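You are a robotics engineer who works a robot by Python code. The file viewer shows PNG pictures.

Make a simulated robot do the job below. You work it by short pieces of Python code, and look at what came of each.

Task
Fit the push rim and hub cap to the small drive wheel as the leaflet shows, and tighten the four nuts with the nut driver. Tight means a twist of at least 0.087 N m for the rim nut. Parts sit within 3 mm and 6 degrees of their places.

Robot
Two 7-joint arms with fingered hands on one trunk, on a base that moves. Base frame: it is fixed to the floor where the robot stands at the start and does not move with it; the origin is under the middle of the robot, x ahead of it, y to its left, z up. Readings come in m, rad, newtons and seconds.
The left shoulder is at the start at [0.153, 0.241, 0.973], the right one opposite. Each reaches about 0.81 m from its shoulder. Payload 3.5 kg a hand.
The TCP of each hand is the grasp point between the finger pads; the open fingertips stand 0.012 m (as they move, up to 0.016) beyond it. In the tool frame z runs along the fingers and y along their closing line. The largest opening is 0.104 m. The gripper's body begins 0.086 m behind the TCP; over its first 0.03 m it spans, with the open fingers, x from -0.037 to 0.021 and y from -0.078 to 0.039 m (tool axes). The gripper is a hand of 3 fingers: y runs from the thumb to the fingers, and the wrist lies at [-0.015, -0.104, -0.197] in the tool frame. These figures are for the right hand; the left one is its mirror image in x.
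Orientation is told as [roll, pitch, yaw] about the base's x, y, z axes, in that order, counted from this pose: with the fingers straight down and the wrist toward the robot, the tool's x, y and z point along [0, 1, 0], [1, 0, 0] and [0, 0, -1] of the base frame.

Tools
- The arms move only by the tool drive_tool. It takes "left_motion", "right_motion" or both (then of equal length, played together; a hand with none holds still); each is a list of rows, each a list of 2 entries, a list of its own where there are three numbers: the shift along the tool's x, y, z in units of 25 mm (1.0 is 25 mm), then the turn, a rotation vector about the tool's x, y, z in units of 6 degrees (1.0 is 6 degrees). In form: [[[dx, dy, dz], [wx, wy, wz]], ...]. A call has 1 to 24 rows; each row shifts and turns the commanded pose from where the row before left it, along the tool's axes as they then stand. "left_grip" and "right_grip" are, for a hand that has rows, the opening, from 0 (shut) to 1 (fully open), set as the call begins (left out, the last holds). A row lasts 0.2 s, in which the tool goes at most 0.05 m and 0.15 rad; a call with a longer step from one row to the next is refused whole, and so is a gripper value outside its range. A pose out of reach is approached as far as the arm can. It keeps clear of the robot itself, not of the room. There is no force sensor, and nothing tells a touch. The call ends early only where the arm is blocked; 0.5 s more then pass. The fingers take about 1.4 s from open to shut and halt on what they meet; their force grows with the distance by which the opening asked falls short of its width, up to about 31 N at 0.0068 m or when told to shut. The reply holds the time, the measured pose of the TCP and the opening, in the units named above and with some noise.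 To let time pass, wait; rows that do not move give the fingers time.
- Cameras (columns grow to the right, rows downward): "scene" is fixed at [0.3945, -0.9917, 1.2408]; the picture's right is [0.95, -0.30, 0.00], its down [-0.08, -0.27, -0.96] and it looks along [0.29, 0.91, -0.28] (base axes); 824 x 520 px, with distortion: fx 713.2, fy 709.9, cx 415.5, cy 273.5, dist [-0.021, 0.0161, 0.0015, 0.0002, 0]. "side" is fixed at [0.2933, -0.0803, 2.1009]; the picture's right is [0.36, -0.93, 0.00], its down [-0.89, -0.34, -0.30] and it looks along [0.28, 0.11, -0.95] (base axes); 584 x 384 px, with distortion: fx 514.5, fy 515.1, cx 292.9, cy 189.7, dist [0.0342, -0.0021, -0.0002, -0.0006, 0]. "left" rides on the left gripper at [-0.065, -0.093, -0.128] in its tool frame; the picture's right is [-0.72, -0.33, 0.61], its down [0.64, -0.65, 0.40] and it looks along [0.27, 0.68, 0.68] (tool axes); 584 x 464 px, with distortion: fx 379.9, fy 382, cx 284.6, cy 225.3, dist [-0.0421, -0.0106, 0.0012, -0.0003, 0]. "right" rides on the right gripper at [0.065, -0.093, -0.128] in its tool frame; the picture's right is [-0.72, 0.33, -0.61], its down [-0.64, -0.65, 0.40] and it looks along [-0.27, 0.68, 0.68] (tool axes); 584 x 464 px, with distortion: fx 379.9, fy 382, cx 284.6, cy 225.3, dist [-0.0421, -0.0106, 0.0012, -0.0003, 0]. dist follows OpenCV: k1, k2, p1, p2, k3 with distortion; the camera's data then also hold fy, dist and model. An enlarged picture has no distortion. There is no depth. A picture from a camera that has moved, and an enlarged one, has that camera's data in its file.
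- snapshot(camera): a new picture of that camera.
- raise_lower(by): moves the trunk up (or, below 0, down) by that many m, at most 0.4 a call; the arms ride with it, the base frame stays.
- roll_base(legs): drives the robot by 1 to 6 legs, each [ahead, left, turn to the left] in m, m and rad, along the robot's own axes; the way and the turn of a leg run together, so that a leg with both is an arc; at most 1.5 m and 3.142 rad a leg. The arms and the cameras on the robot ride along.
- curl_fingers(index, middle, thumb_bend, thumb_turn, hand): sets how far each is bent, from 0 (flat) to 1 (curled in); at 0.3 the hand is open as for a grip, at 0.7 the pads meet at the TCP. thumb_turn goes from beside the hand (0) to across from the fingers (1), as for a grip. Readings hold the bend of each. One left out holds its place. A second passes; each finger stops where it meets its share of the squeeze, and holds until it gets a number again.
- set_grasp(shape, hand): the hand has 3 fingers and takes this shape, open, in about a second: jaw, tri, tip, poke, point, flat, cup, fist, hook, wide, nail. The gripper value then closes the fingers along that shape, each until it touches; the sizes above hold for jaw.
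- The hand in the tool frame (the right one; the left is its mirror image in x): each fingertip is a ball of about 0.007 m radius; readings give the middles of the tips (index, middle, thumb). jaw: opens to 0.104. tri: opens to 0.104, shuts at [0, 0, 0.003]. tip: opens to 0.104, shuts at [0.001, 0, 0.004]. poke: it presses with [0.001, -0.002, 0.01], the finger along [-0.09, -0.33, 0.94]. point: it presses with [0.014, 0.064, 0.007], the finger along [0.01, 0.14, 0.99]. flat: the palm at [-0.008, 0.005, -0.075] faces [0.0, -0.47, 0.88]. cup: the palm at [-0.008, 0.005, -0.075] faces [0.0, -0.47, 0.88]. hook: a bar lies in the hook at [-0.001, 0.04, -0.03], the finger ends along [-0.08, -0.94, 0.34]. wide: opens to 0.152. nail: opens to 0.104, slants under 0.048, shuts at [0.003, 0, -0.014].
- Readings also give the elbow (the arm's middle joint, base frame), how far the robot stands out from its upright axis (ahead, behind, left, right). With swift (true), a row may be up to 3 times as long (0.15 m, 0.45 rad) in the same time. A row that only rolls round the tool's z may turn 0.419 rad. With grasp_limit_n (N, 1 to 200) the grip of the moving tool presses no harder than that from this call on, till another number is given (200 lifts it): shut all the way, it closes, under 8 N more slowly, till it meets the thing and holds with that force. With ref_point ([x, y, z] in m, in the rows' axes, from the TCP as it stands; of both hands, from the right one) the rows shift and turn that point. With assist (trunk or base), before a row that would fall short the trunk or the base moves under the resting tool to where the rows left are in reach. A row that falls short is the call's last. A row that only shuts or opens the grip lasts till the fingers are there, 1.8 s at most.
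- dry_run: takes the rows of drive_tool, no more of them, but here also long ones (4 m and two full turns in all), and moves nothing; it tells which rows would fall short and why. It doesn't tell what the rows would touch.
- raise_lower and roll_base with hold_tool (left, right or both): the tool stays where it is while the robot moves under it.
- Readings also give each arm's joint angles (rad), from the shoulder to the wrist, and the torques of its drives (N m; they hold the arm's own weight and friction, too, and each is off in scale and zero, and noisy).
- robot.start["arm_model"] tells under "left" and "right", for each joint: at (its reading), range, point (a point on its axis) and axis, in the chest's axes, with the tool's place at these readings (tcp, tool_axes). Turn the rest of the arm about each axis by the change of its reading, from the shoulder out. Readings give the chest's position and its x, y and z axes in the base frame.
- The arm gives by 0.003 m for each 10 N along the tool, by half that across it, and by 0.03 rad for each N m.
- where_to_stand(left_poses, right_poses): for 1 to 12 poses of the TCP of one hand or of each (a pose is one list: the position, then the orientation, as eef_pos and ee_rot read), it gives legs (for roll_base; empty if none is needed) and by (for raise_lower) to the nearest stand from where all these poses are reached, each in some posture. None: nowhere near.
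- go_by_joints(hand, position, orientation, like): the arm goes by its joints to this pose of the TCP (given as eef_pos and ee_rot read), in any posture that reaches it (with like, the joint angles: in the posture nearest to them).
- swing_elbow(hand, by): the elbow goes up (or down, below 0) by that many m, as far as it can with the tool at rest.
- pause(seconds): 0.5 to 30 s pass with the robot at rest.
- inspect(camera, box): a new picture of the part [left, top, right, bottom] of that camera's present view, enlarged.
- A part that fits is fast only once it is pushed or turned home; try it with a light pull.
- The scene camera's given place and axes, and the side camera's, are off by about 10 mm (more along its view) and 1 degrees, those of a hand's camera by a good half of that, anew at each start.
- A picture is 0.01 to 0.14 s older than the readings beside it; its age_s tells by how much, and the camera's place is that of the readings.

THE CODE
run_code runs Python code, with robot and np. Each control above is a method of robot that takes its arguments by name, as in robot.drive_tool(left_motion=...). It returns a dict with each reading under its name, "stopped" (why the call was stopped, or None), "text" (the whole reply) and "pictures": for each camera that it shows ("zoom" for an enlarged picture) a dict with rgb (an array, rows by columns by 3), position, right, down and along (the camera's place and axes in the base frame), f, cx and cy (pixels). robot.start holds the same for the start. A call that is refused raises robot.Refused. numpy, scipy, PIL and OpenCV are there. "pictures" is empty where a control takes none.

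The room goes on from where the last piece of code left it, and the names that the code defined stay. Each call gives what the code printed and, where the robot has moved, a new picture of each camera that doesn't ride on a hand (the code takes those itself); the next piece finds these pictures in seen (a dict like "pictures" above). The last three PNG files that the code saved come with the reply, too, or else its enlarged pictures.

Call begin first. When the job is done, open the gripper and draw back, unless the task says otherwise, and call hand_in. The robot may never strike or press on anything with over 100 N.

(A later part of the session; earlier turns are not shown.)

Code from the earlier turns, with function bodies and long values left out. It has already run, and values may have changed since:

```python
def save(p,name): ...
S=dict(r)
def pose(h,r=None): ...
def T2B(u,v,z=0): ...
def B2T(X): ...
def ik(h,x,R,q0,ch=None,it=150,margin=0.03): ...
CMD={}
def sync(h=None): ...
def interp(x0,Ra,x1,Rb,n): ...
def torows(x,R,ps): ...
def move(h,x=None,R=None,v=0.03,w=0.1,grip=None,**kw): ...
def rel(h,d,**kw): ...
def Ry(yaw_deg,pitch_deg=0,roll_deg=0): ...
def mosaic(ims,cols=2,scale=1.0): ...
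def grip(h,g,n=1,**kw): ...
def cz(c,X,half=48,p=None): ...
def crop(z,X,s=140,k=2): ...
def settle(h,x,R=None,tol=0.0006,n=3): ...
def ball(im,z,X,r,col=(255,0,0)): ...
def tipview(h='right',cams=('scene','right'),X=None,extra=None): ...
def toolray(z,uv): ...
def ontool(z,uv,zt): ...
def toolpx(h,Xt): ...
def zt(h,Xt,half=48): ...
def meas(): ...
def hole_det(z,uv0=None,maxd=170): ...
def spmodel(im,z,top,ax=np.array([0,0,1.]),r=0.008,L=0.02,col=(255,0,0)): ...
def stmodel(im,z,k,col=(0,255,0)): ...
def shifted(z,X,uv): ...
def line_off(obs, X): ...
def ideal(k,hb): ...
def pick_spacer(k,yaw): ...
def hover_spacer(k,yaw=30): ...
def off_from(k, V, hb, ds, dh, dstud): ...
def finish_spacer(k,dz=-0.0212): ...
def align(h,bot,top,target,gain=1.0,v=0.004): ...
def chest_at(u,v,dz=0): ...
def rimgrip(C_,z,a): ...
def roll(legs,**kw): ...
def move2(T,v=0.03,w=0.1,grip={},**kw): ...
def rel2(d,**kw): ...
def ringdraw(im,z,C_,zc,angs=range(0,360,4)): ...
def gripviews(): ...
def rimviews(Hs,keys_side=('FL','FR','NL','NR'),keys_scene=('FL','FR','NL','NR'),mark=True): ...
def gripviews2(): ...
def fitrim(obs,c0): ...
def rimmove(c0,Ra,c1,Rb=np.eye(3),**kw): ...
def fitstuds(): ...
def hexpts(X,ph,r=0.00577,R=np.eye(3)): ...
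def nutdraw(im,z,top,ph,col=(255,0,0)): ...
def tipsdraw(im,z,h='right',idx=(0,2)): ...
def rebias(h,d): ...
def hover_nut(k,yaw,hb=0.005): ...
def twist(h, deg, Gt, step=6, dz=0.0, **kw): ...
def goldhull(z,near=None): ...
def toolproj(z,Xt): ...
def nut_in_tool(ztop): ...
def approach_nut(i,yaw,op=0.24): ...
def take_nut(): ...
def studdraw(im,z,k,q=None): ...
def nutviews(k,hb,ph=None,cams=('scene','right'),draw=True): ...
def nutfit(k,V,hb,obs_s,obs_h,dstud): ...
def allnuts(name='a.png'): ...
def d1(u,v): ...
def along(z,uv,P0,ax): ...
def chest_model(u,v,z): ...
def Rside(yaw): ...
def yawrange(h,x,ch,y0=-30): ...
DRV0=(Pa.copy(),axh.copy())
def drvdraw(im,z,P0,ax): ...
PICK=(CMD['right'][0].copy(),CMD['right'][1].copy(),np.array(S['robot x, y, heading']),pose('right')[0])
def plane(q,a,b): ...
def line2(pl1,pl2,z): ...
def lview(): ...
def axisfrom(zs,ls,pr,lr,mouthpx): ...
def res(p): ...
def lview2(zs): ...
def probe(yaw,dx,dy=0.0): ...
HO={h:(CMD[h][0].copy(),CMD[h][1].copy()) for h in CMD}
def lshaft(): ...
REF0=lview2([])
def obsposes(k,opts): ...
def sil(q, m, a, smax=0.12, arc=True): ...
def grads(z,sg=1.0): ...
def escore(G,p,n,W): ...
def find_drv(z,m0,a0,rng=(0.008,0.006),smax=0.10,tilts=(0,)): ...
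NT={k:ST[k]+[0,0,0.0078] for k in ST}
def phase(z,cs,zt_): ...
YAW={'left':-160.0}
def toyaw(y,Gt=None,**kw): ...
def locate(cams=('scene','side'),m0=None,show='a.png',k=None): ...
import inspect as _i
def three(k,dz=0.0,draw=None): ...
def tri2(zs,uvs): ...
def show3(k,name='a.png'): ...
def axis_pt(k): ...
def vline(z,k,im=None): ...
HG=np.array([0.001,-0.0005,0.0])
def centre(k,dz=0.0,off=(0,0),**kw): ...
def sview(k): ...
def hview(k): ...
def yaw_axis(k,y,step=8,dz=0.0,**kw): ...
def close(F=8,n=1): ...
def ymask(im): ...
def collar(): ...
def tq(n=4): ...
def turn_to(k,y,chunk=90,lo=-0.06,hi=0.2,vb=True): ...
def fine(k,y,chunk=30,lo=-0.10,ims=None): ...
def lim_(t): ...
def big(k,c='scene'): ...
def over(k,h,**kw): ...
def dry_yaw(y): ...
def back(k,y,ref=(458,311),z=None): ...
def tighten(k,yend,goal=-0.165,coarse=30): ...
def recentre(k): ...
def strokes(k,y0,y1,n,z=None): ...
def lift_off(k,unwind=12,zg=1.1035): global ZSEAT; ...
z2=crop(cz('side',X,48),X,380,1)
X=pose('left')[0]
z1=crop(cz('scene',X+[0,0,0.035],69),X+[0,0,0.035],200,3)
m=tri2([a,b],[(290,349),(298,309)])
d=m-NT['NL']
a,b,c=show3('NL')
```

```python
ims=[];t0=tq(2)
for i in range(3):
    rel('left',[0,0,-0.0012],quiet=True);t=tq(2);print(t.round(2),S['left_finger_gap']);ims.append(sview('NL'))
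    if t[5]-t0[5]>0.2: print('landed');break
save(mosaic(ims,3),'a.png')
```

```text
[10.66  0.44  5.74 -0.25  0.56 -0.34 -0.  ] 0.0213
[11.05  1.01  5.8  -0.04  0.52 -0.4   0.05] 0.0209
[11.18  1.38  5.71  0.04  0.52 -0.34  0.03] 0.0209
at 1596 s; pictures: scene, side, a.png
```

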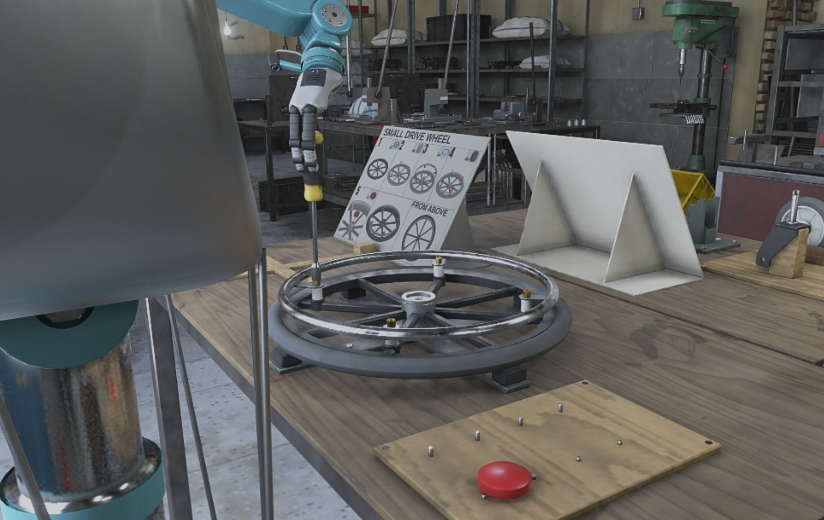

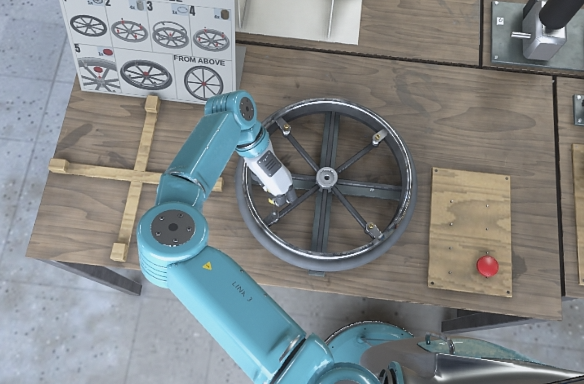

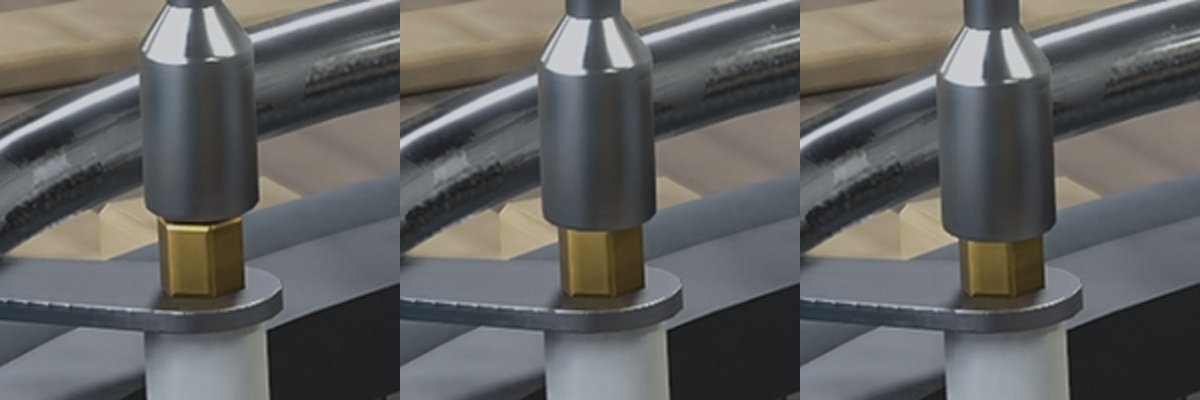

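```python
for i in range(4):
    rel('left',[0,0,-0.0018],quiet=True);t=tq(2);print(t.round(2),S['left_finger_gap'])
    if t[5]-t0[5]>0.25: print('landed');break
hv,im=hview('NL');a,b,c=three('NL')
save(mosaic([sview('NL'),im,lview()[1]],3),'a.png');print(pose('left')[0]-NT['NL'])
```

```text
[11.2   0.92  5.7   0.01  0.52 -0.34  0.04] 0.0209
[11.24  0.8   5.8  -0.36  0.53 -0.39  0.05] 0.0209
[11.3   0.98  5.74 -0.28  0.48 -0.34  0.06] 0.0206
[10.89  0.99  5.48 -0.16  0.41 -0.3   0.02] 0.0206
[ 0.0004 -0.0018  0.1747]
at 1600 s; pictures: scene, side, a.png
```

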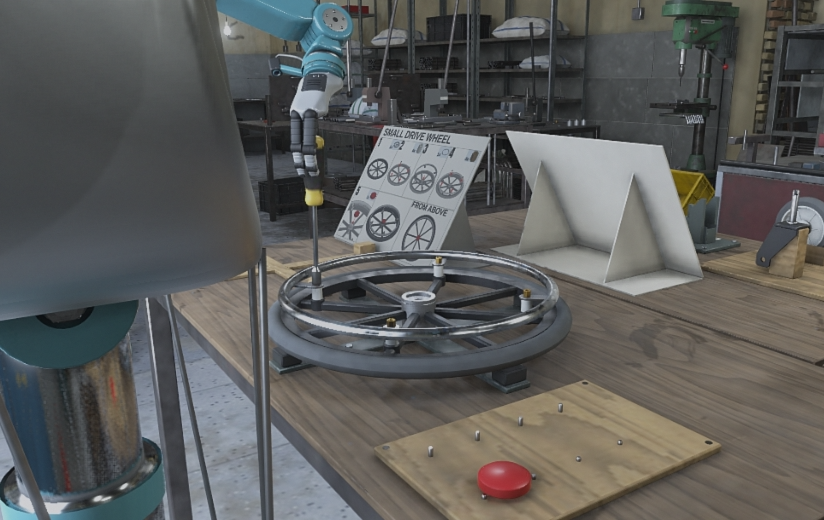

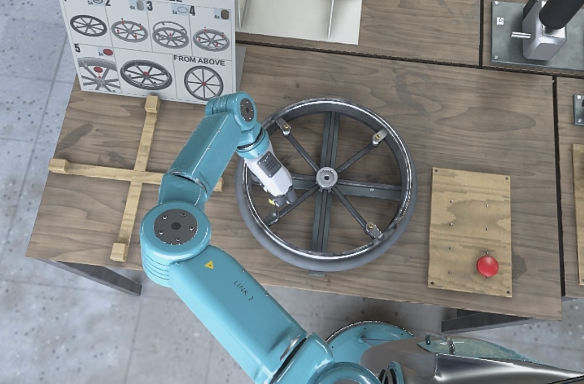

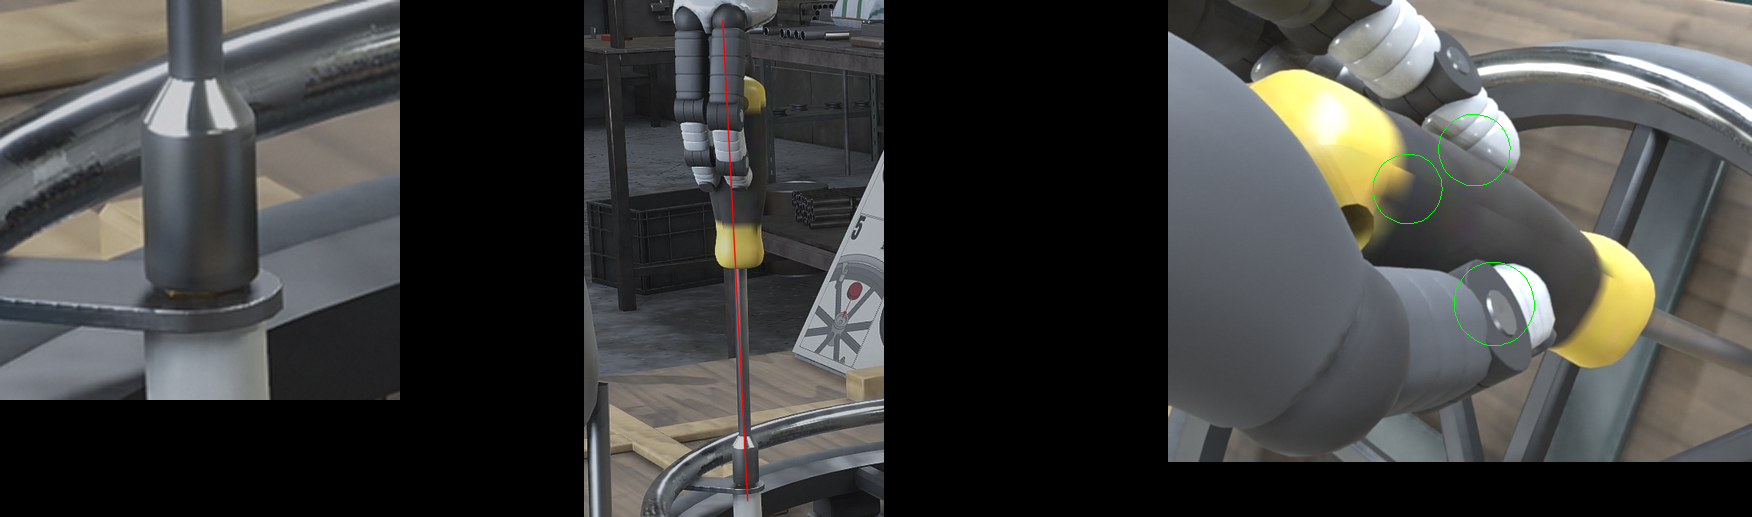

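```python
rel('left',[-0.0035,0.0005,-0.001],v=0.002,quiet=True)
grip('left',0.33,n=3);hv,im0=hview('NL')
grip('left',0.55,n=2)
x,R=CMD['left'];e=pose('left')[0]-x
move('left',np.r_[NT['NL'][:2],1.1045]-R@HG-e*0.7,v=0.003);print(recentre('NL'))
c,z=collar();print(c,'free',tq(4).round(3))
hv,im=hview('NL')
save(mosaic([im0,im,lview()[1]],3),'a.png')
```

```text
left at [0.5776 0.0717 1.103 ] [-0.003, 0.003, -1.932] err mm [ 2.3  0.7 -1.3] deg [ 0.22  0.1  -0.2 ] gap 0.0561
[1.5 0.1]
[453.4048 320.4992] free [10.775  1.022  5.438 -0.023  0.445 -0.353  0.04 ]
at 1606 s; pictures: scene, side, a.png
```

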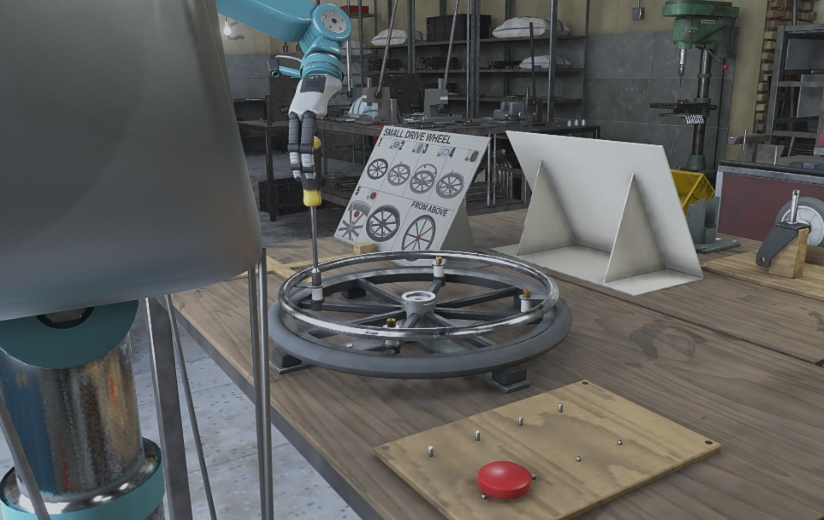

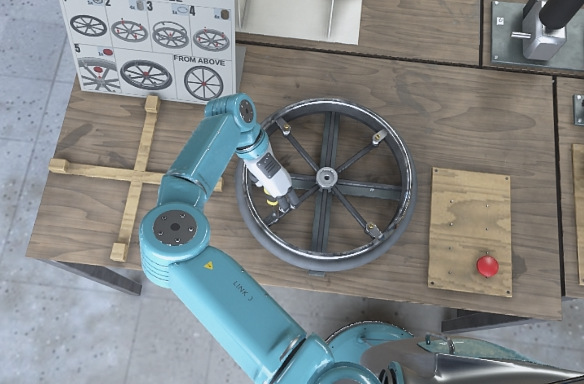

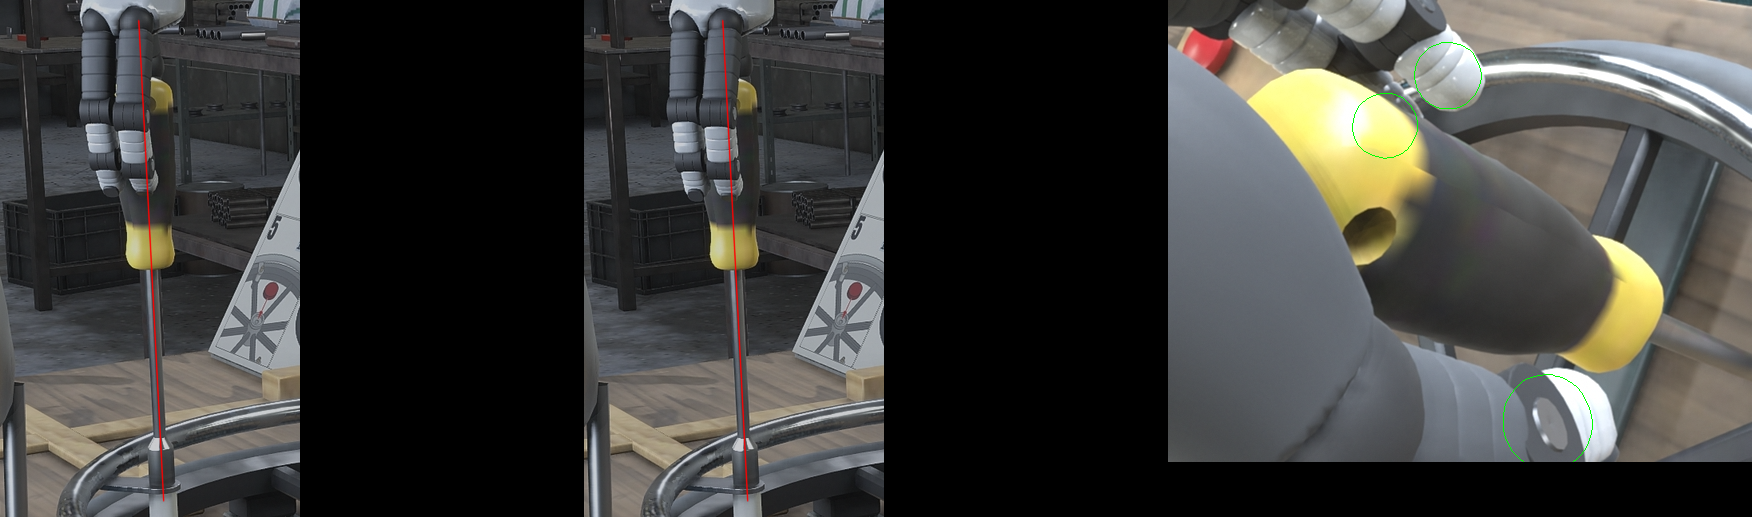

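```python
x,R=CMD['left'];rel('left',R@np.array([0.004,-0.001,0]),v=0.002)
c,z=collar();print(c)
hv,im=hview('NL');X=pose('left')[0]
z1=crop(cz('scene',X,69),X-[0,0,0.0],480,1)
save(mosaic([z1,im,lview()[1]],3),'a.png');print(pose('left')[0]-NT['NL'])
```

```text
left at [0.5795 0.0709 1.1036] [-0.003, 0.003, -1.932] err mm [ 1.2  0.4 -0.7] deg [ 0.22  0.1  -0.2 ] gap 0.0561
[464.6671 307.9265]
[ 0.0023 -0.0009  0.1721]
at 1607 s; pictures: scene, side, a.png
```

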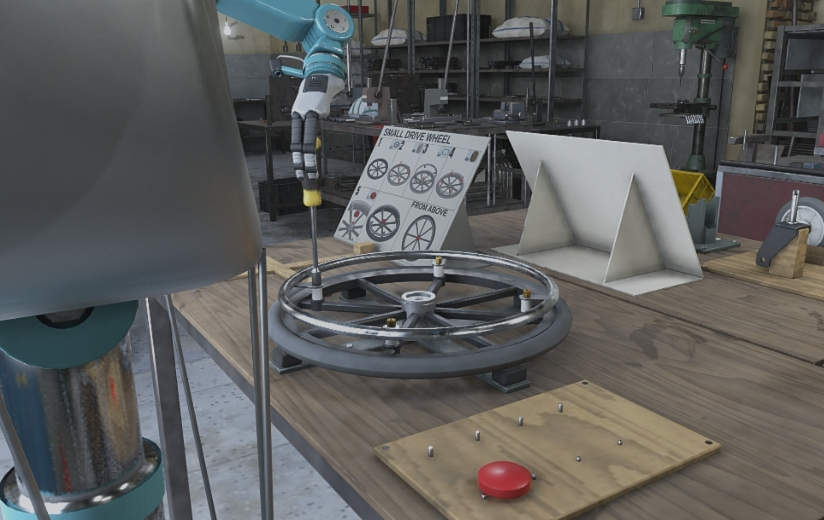

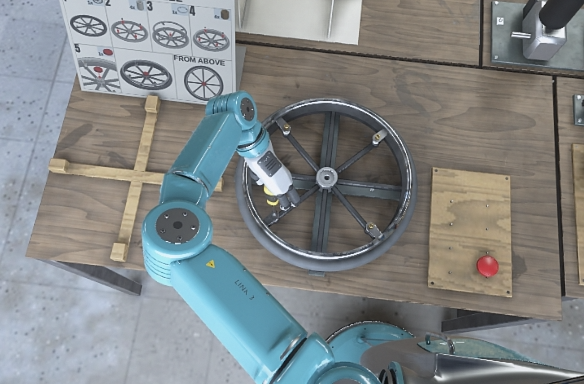

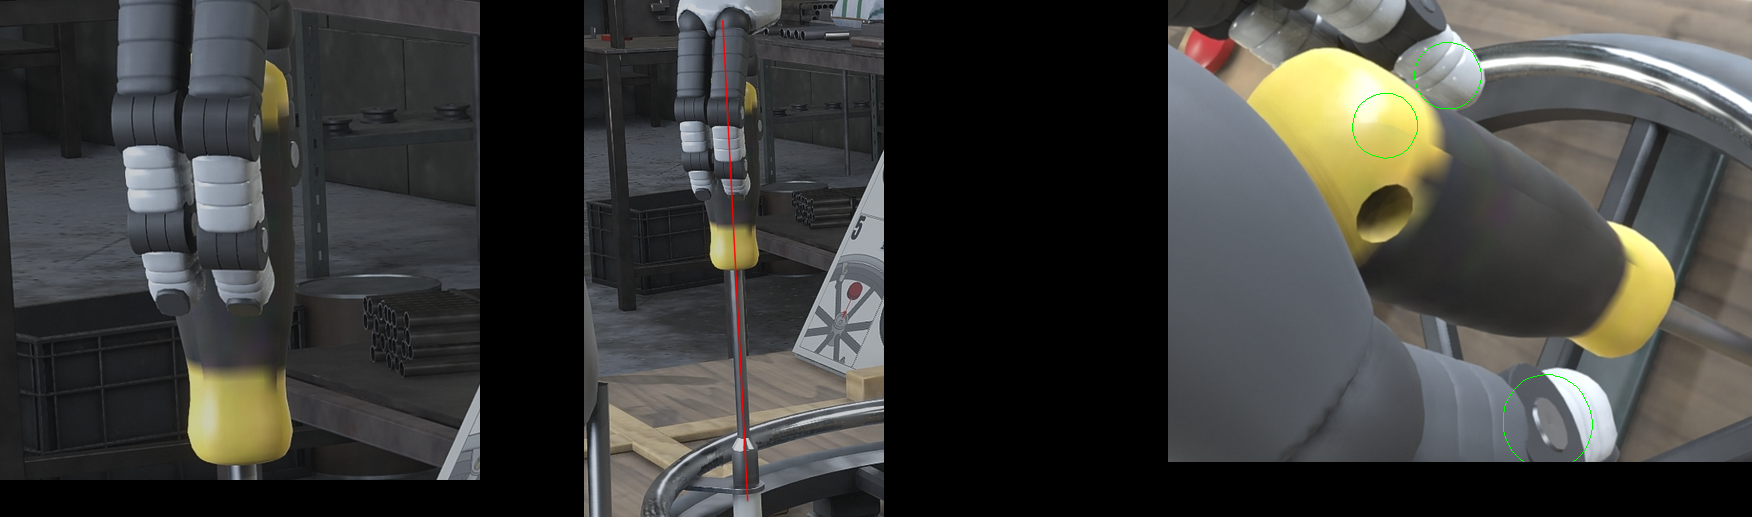

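```python
print('gap',close(9));grip('left',0.0,n=2,grasp_limit_n=13)
rel('left',[0,0,0.0018],v=0.001,quiet=True);print('lifted',tq(5).round(3),S['left_finger_gap']);s0=sview('NL')
ims=[lim_('lifted')]
for i in range(9):
    y1=YAW['left']-5;yaw_axis('NL',y1,quiet=True,step=2.5);t=tq(6);print(y1,t[4:].round(3),[tuple(p[:2]) for p in S['left_fingertips']],S['left_finger_gap']);ims.append(lim_(str(y1)))
    if t[6]<-0.145:break
save(mosaic(ims,5),'a.png');hv,im=hview('NL');save(mosaic([s0,sview('NL'),im],3),'b.png')
```

```text
gap 0.0252
lifted [11.39   1.254  5.664 -0.026  0.548 -0.406  0.062] 0.0236
-129.5 [ 0.377 -0.37  -0.008] [(-0.008, 0.0189), (0.009, 0.0152), (-0.0006, -0.0221)] 0.0236
-134.5 [ 0.345 -0.418 -0.113] [(-0.01, 0.0193), (0.009, 0.0152), (-0.0006, -0.0221)] 0.0226
-139.5 [ 0.135 -0.332 -0.213] [(-0.01, 0.0193), (0.009, 0.0152), (-0.0006, -0.0221)] 0.0233
at 1620 s; pictures: scene, side, a.png, b.png
```

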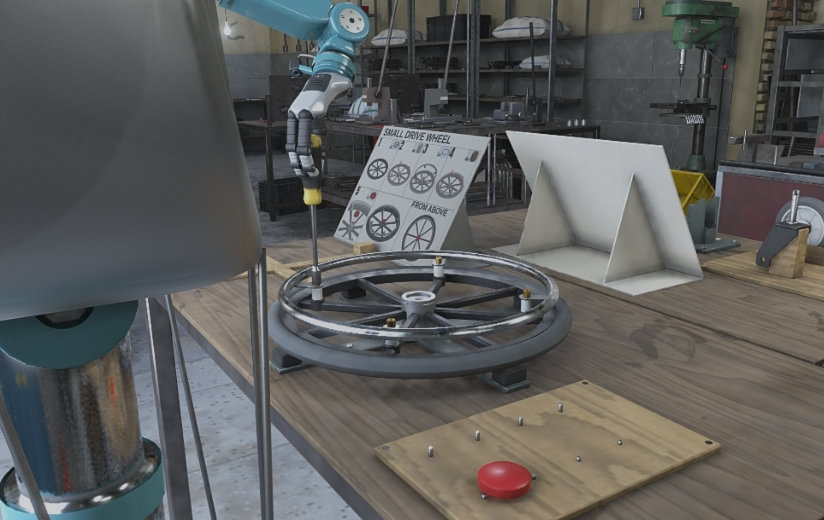

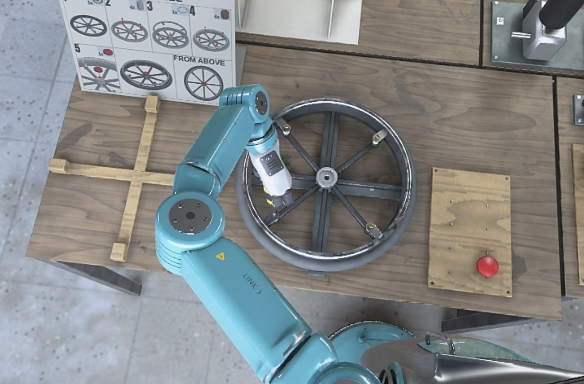

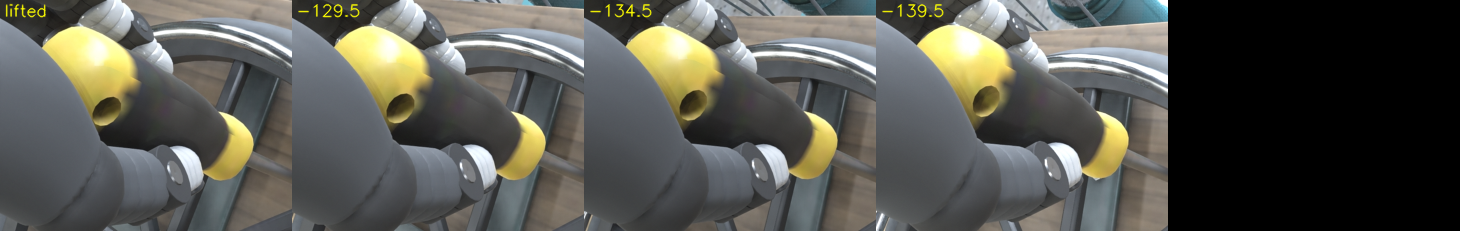

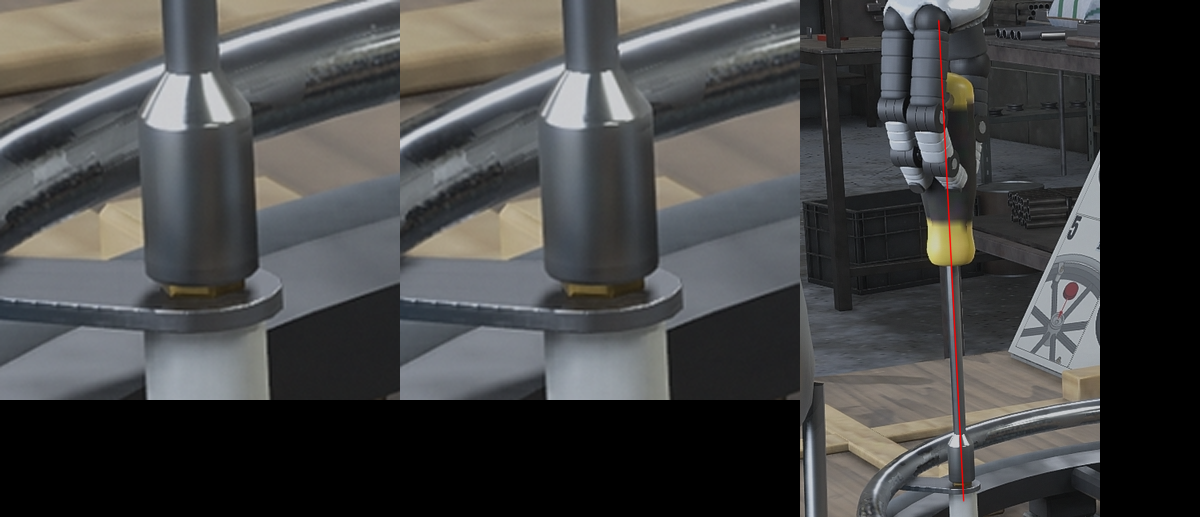

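```python
yaw_axis('NL',YAW['left']+11,quiet=True,step=3);print(tq(3).round(3))
rel('left',[0,0,-0.0018],v=0.001,quiet=True)
grip('left',0.36,n=2);grip('left',0.62,n=2)
print(dry_yaw(-20))
yaw_axis('NL',-20,quiet=True);c,z=collar();print(c)
print(dry_yaw(84));print(S['left_joint angles'])
hv,im=hview('NL');save(mosaic([im,z['rgb'],REF0['rgb'] if isinstance(REF0,dict) else REF0],3),'a.png')
```

```text
[11.22   0.597  5.607  0.03   0.43  -0.293 -0.077]
every row is in reach
left fingertips at the last pose, as now bent (base frame): [[0.619, 0.057, 1.1], [0.621, 0.074, 1.1], [0.542, 0.073, 1.101]]
[466.278  282.2117]
every row is in reach
left fingertips at the last pose, as now bent (base frame): [[0.584, 0.11, 1.1], [0.567, 0.108, 1.1], [0.587, 0.031, 1.101]]
[1.363, 1.491, -1.869, 1.991, 1.045, -0.492, 0.422]
at 1629 s; pictures: scene, side, a.png
```

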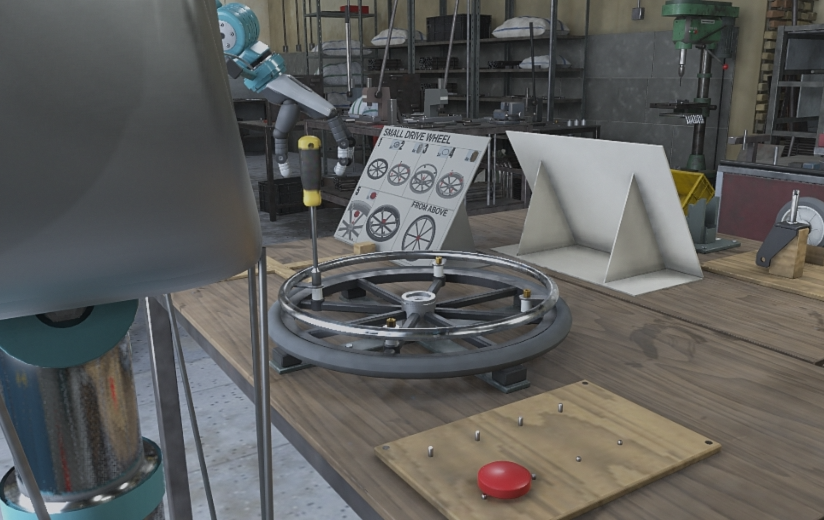

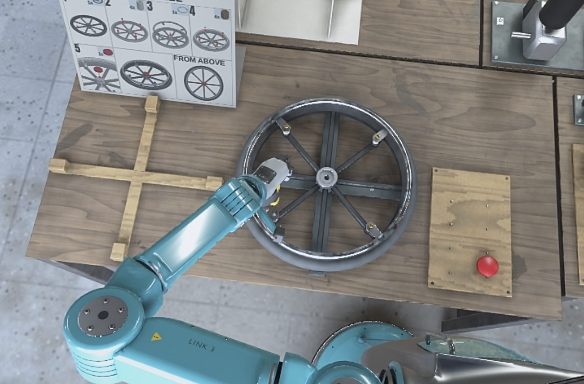

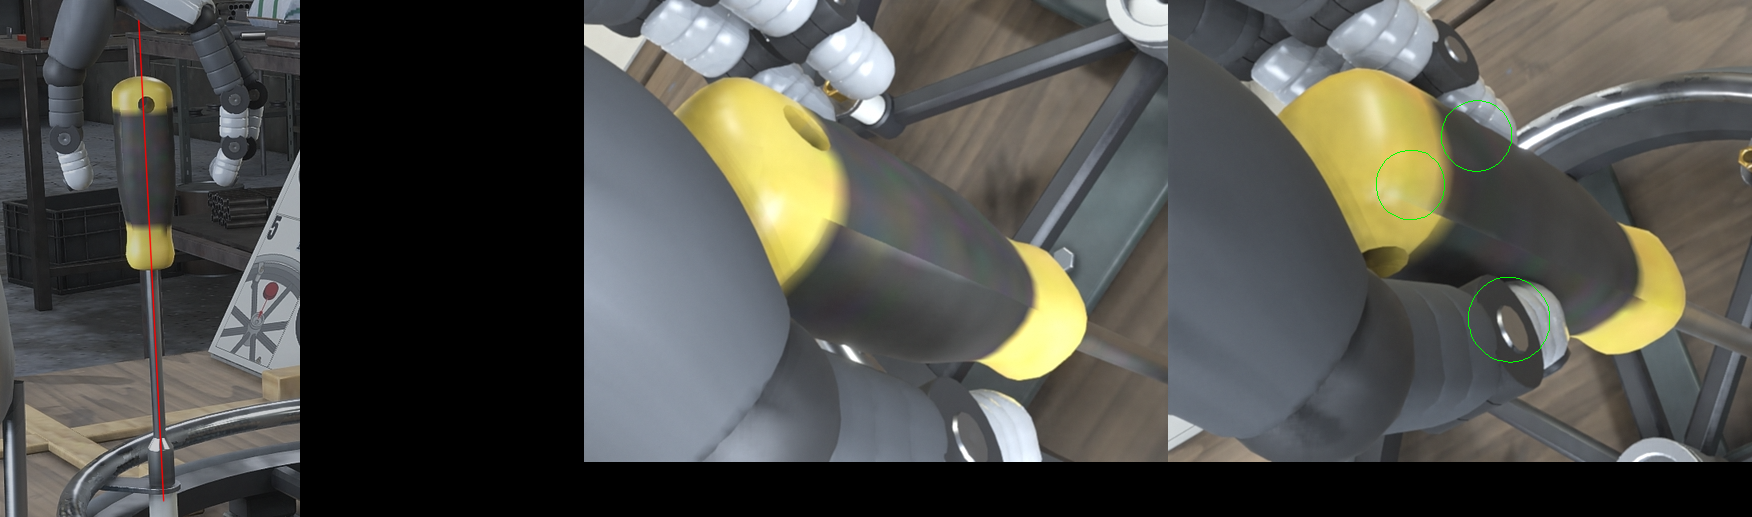

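```python
yaw_axis('NL',78,quiet=True);c,z=collar();print(c,S['left_joint angles'],pose('left')[0]-NT['NL'])
X=pose('left')[0];z1=crop(cz('scene',X,69),X,480,1)
hv,im=hview('NL');save(mosaic([z1,im,lview()[1]],3),'a.png')
```

```text
[443.298  305.5583] [1.333, 1.059, -1.778, 1.997, 0.829, -1.717, 2.41] [ 0.0046 -0.0006  0.1732]
at 1632 s; pictures: scene, side, a.png
```

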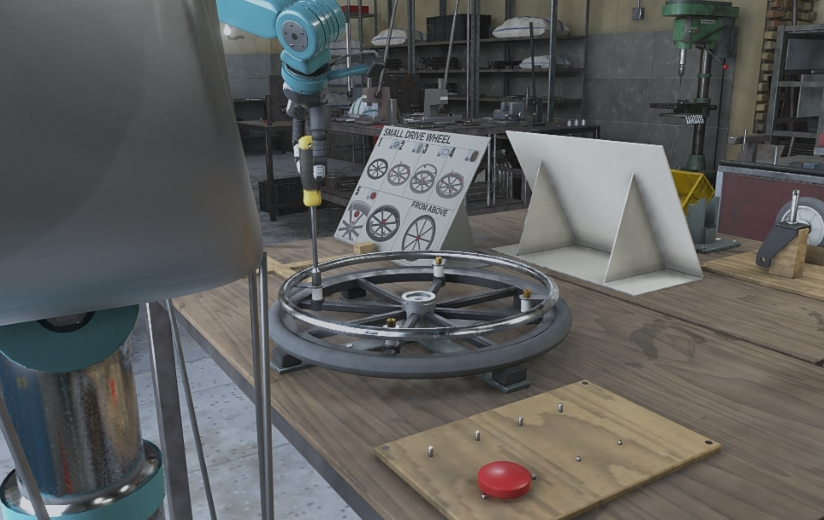

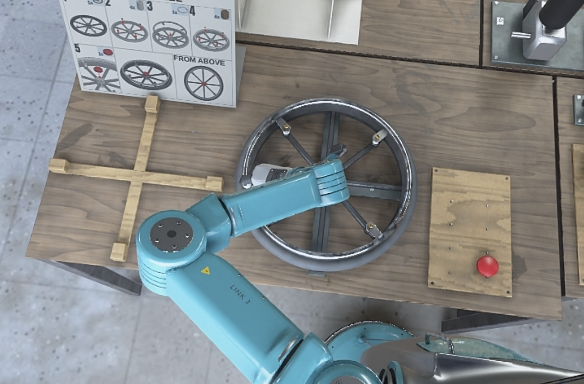

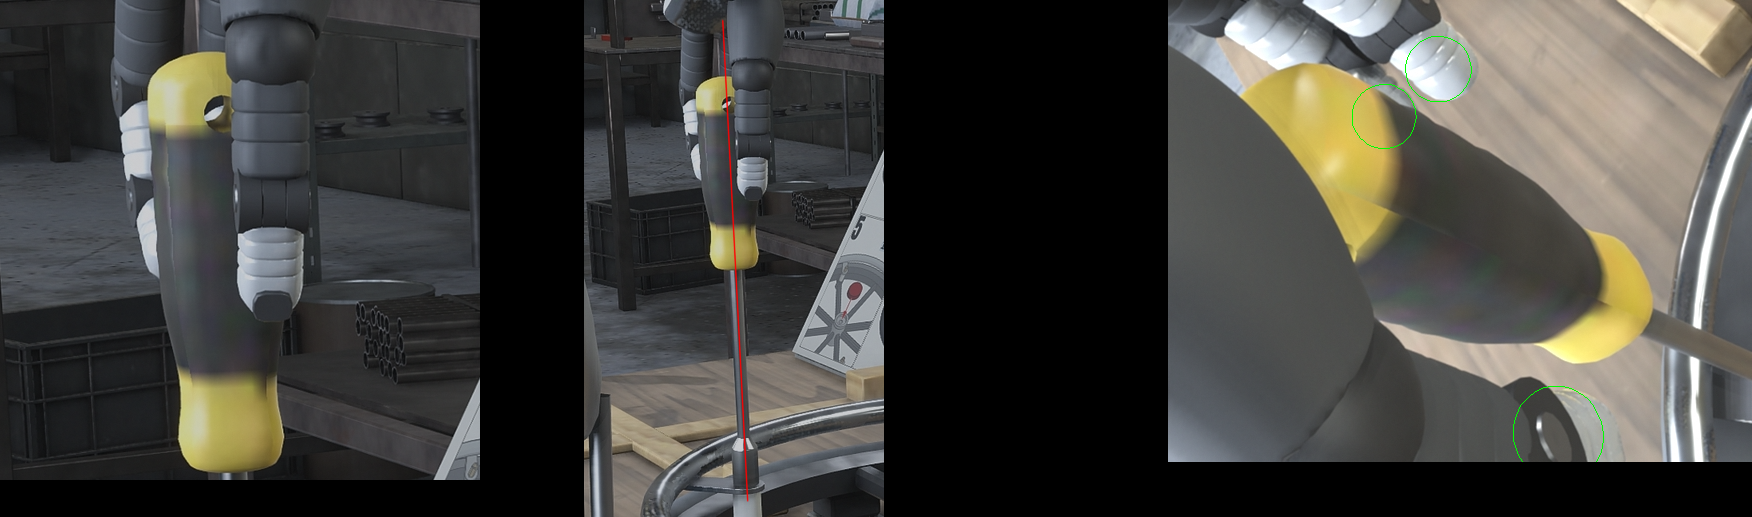

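```python
rel('left',[-0.0033,0,0.003],v=0.002)
X=pose('left')[0];z0=crop(cz('scene',X,69),X,400,1);c,z=collar();print(c)
print('gap',close(9));grip('left',0.0,n=2,grasp_limit_n=12);print(S['left_finger_gap'],S['left_fingertips'])
ZSEAT=pose('left')[0][2];z1=crop(cz('scene',X,69),X,400,1)
rel('left',[0,0,0.005],v=0.0017);print(tq(2).round(2),S['left_finger_gap'])
save(mosaic([z0,z1,sview('NL'),lview()[1]],4),'a.png')
```

```text
left at [0.5771 0.0722 1.1077] [-0.002, -0.002, 1.6] err mm [-0.   1.1  0.4] deg [ 0.12 -0.11 -0.33] gap 0.0625
[462.4756 305.2453]
gap 0.024
0.0226 [[-0.0094, 0.0172, 0.0037], [0.0096, 0.0169, 0.0039], [0.0001, -0.0203, 0.0026]]
left at [0.5784 0.0708 1.1101] [-0.002, -0.002, 1.6] err mm [ 1.3 -0.3 -2.2] deg [ 0.12 -0.11 -0.33] gap 0.0219
[10.05  1.53  6.08  1.08 -0.44 -0.47  0.03] 0.0219
at 1637 s; pictures: scene, side
```

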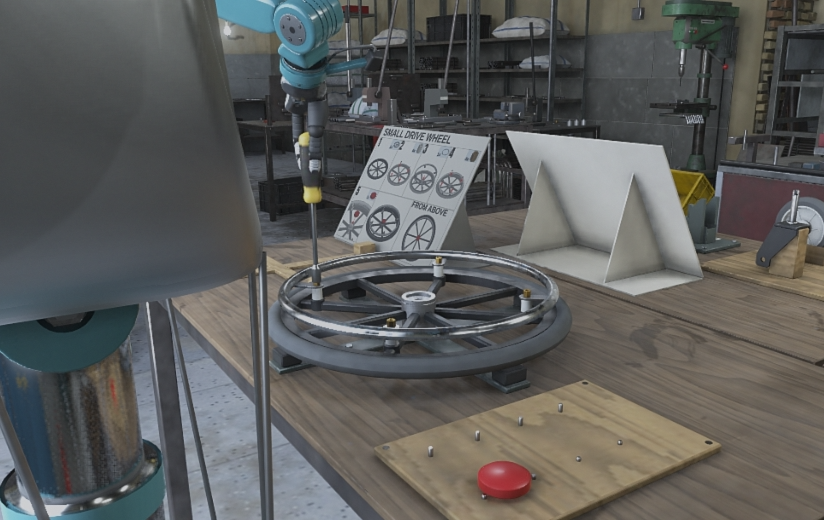

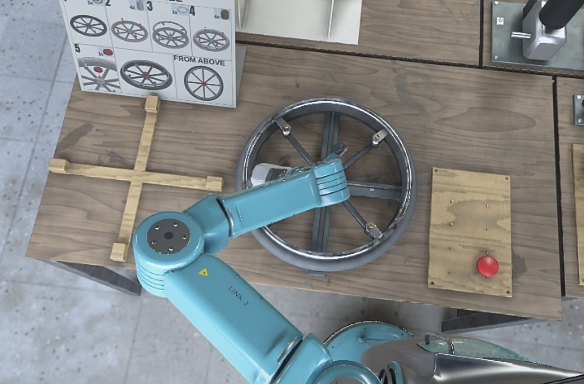

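```python
save(mosaic([z0,z1,sview('NL'),lview()[1]],2),'a.png')
print(HO); print(PICK); print(DRV0)
```

```text
{'left': (array([ 0.7256, -0.1251,  1.2162]), array([[-0.3744,  0.9271,  0.0148],
       [ 0.9269,  0.3747, -0.0222],
       [-0.0261,  0.0054, -0.9996]])), 'right': (array([ 0.723 , -0.1256,  1.1921]), array([[ 0.    , -0.2419,  0.9703],
       [-0.    ,  0.9703,  0.2419],
       [-1.    , -0.    ,  0.    ]]))}
(array([ 1.0064, -0.4389,  0.8665]), array([[-0.2116,  0.9773,  0.    ],
       [ 0.9773,  0.2116, -0.    ],
       [ 0.    , -0.    , -1.    ]]), array([ 0.2645, -0.2602,  0.243 ]), array([ 1.0058, -0.4391,  0.8668]))
(array([ 0.9707, -0.2738,  0.856 ]), array([ 0.2115, -0.9766,  0.0386]))
at 1637 s; pictures: a.png
```

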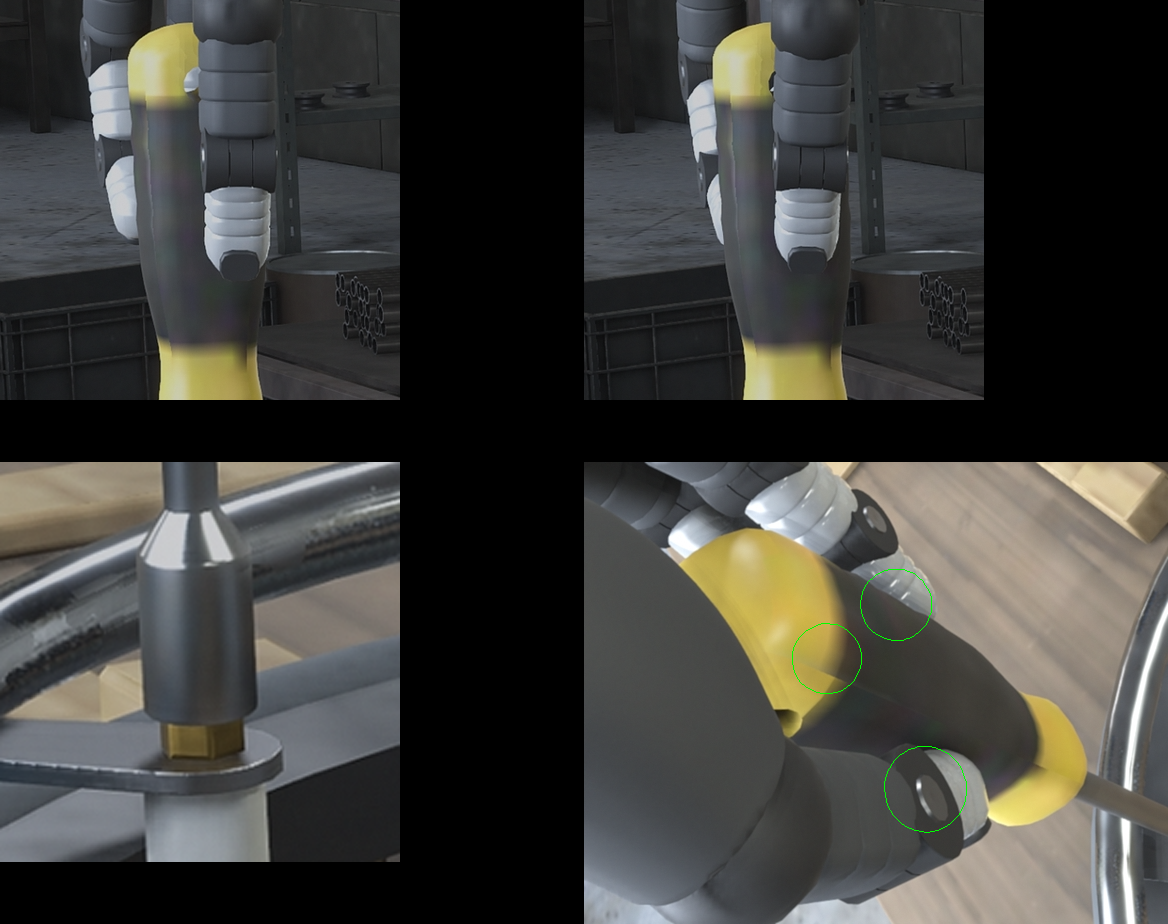

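```python
rel('left',[0,0,-0.004],v=0.002,quiet=True)
sync('right');print(B2T(CMD['right'][0]),S['right_joint angles'],S['chest position'])
def dry_path(h,wps):
    ps=[];x,R=CMD[h]
    for X,Rn in wps:
        n=max(2,int(24/len(wps)));ps+=interp(x,R,np.array(X),Rn,n);x,R=np.array(X),Rn
    return robot.dry_run(**{h+'_motion':torows(*CMD[h],ps)})['text']
print(dry_path('right',[(T2B(0.72,-0.68,1.26),Ry(0)),(T2B(0.62,-0.42,1.19),Rside(0)),(T2B(0.68,-0.42,1.19),Rside(0))]))
print(dry_path('left',[(CMD['left'][0]+[0,0,0.07],CMD['left'][1]),(T2B(0.68,-0.42,1.215),Ry(2))]))
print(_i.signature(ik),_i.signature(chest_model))
```

```text
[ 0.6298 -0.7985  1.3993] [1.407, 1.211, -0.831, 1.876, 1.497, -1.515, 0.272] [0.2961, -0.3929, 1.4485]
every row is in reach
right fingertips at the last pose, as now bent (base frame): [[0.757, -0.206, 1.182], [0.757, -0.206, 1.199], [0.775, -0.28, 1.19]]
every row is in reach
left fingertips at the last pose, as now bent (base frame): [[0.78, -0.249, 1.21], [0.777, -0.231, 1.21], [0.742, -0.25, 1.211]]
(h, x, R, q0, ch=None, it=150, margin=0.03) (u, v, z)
at 1638 s; pictures: scene, side
```

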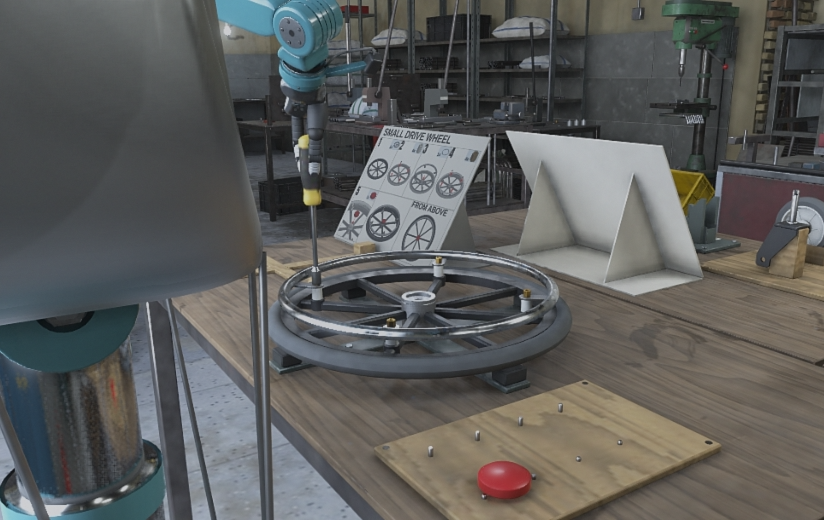

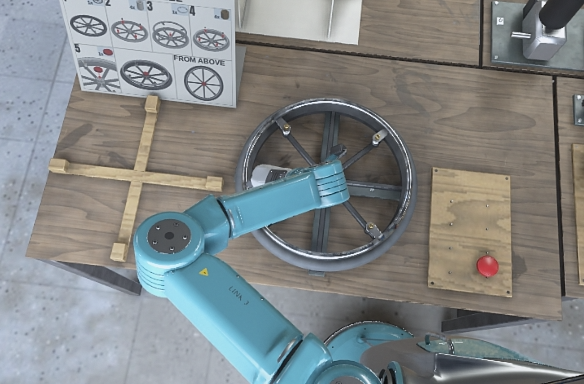

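```python
move('right',T2B(0.72,-0.68,1.26),Ry(0),v=0.03,w=0.1);print(S['right_joint angles'])
move('right',T2B(0.60,-0.42,1.19),Rside(0),v=0.025,w=0.08);print(S['right_joint angles'],S['right_elbow'],S['chest position'])
print(dry_path('right',[(T2B(0.72,-0.68,1.22),Ry(0)),(T2B(0.80,-0.67,1.10),Ry(-1.8))]))
print(S['text'])
```

```text
right at [ 0.8653 -0.4841  1.2609] [-0.004, -0.002, 0.243] err mm [2.2 1.5 0.9] deg [-0.19 -0.17 -0.08] gap 0.0634
[1.23, 0.782, -1.082, 1.796, 0.866, -1.44, 0.878]
right at [ 0.6845 -0.262   1.1908] [-1.576, 0.003, 1.817] err mm [0.7 0.4 0.8] deg [-0.09 -0.33  0.11] gap 0.0634
[1.169, 0.332, -2.101, 2.03, -0.794, -1.302, 0.367] [0.6428, -0.6321, 1.3225] [0.2955, -0.3925, 1.4507]
every row is in reach
right fingertips at the last pose, as now bent (base frame): [[0.976, -0.441, 1.098], [0.98, -0.457, 1.098], [0.902, -0.465, 1.098]]
time_s: 1646.7
left_eef_pos: [0.5785, 0.071, 1.1062]
left_ee_rot: [-0.002, -0.003, 1.6]
left_finger_gap: 0.0213
left_shape: tri
left_bend: [0.62, 0.61, 0.6, 1.0]
left_fingertips: [[-0.0091, 0.0166, 0.0032], [0.0074, 0.0176, 0.0039], [0.0001, -0.0203, 0.0026]]
left_joint angles: [1.328, 1.066, -1.775, 2.009, 0.826, -1.724, 2.41]
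left_joint torques: [9.78, 1.14, 6.07, 1.23, -0.37, -0.32, 0.02]
left_elbow: [0.3613, 0.1268, 1.4024]
right_eef_pos: [0.6845, -0.262, 1.1908]
right_ee_rot: [-1.576, 0.003, 1.817]
right_finger_gap: 0.0634
right_shape: tri
right_bend: [0.46, 0.46, 0.45, 0.99]
right_fingertips: [[0.0083, 0.0381, 0.0044], [-0.0089, 0.0379, 0.0042], [-0.0002, -0.0394, 0.003]]
right_joint angles: [1.169, 0.332, -2.101, 2.03, -0.794, -1.302, 0.367]
right_joint torques: [8.52, -0.9, 4.52, 2.89, -0.84, -0.27, 0.04]
right_elbow: [0.6428, -0.6321, 1.3225]
right joints allow a turn about the tool's z of: [2.269, -2.443]
trunk travel left (down, up): [-0.545, 0.209]
robot x, y, heading: [0.2908, -0.3917, 0.234]
stands out: [0.445, 0.24, 0.559, 0.381]
chest position: [0.2955, -0.3925, 1.4507]
chest axes: [[0.972, 0.2347, -0.0128], [-0.2348, 0.9721, -0.0001], [0.0124, 0.0031, 0.9999]]
at 1647 s; pictures: scene, side
```

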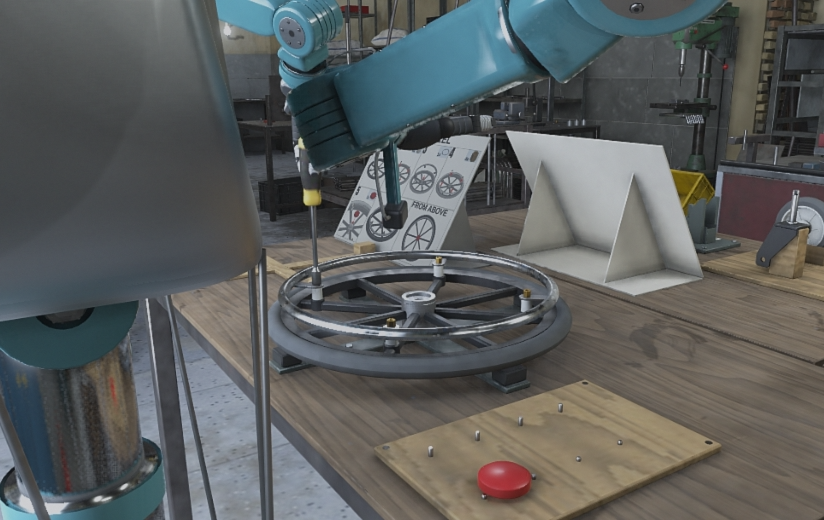

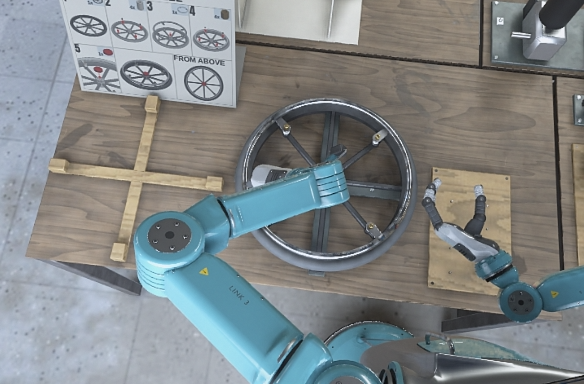

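```python
grip('left',0.0,n=1,grasp_limit_n=10);l0=lview()[1]
rel('left',[0,0,0.008],v=0.002,quiet=True);print(tq(2).round(2),S['left_finger_gap'],S['left_fingertips'])
rel('left',[0,0,0.008],v=0.003,quiet=True);print(tq(2).round(2),S['left_finger_gap'],S['left_fingertips'])
s1=sview('NL');l1=lview()[1]
save(mosaic([l0,l1,s1],3),'a.png')
```

```text
[ 9.97  1.68  5.95  0.94 -0.44 -0.46  0.03] 0.0214 [[-0.0083, 0.017, 0.0031], [0.0091, 0.0178, 0.0042], [0.0001, -0.0203, 0.0026]]
[ 9.72  1.42  5.93  0.97 -0.45 -0.43  0.02] 0.0214 [[-0.0083, 0.017, 0.0031], [0.0091, 0.0178, 0.0042], [0.0001, -0.0203, 0.0026]]
at 1650 s; pictures: scene, side, a.png
```

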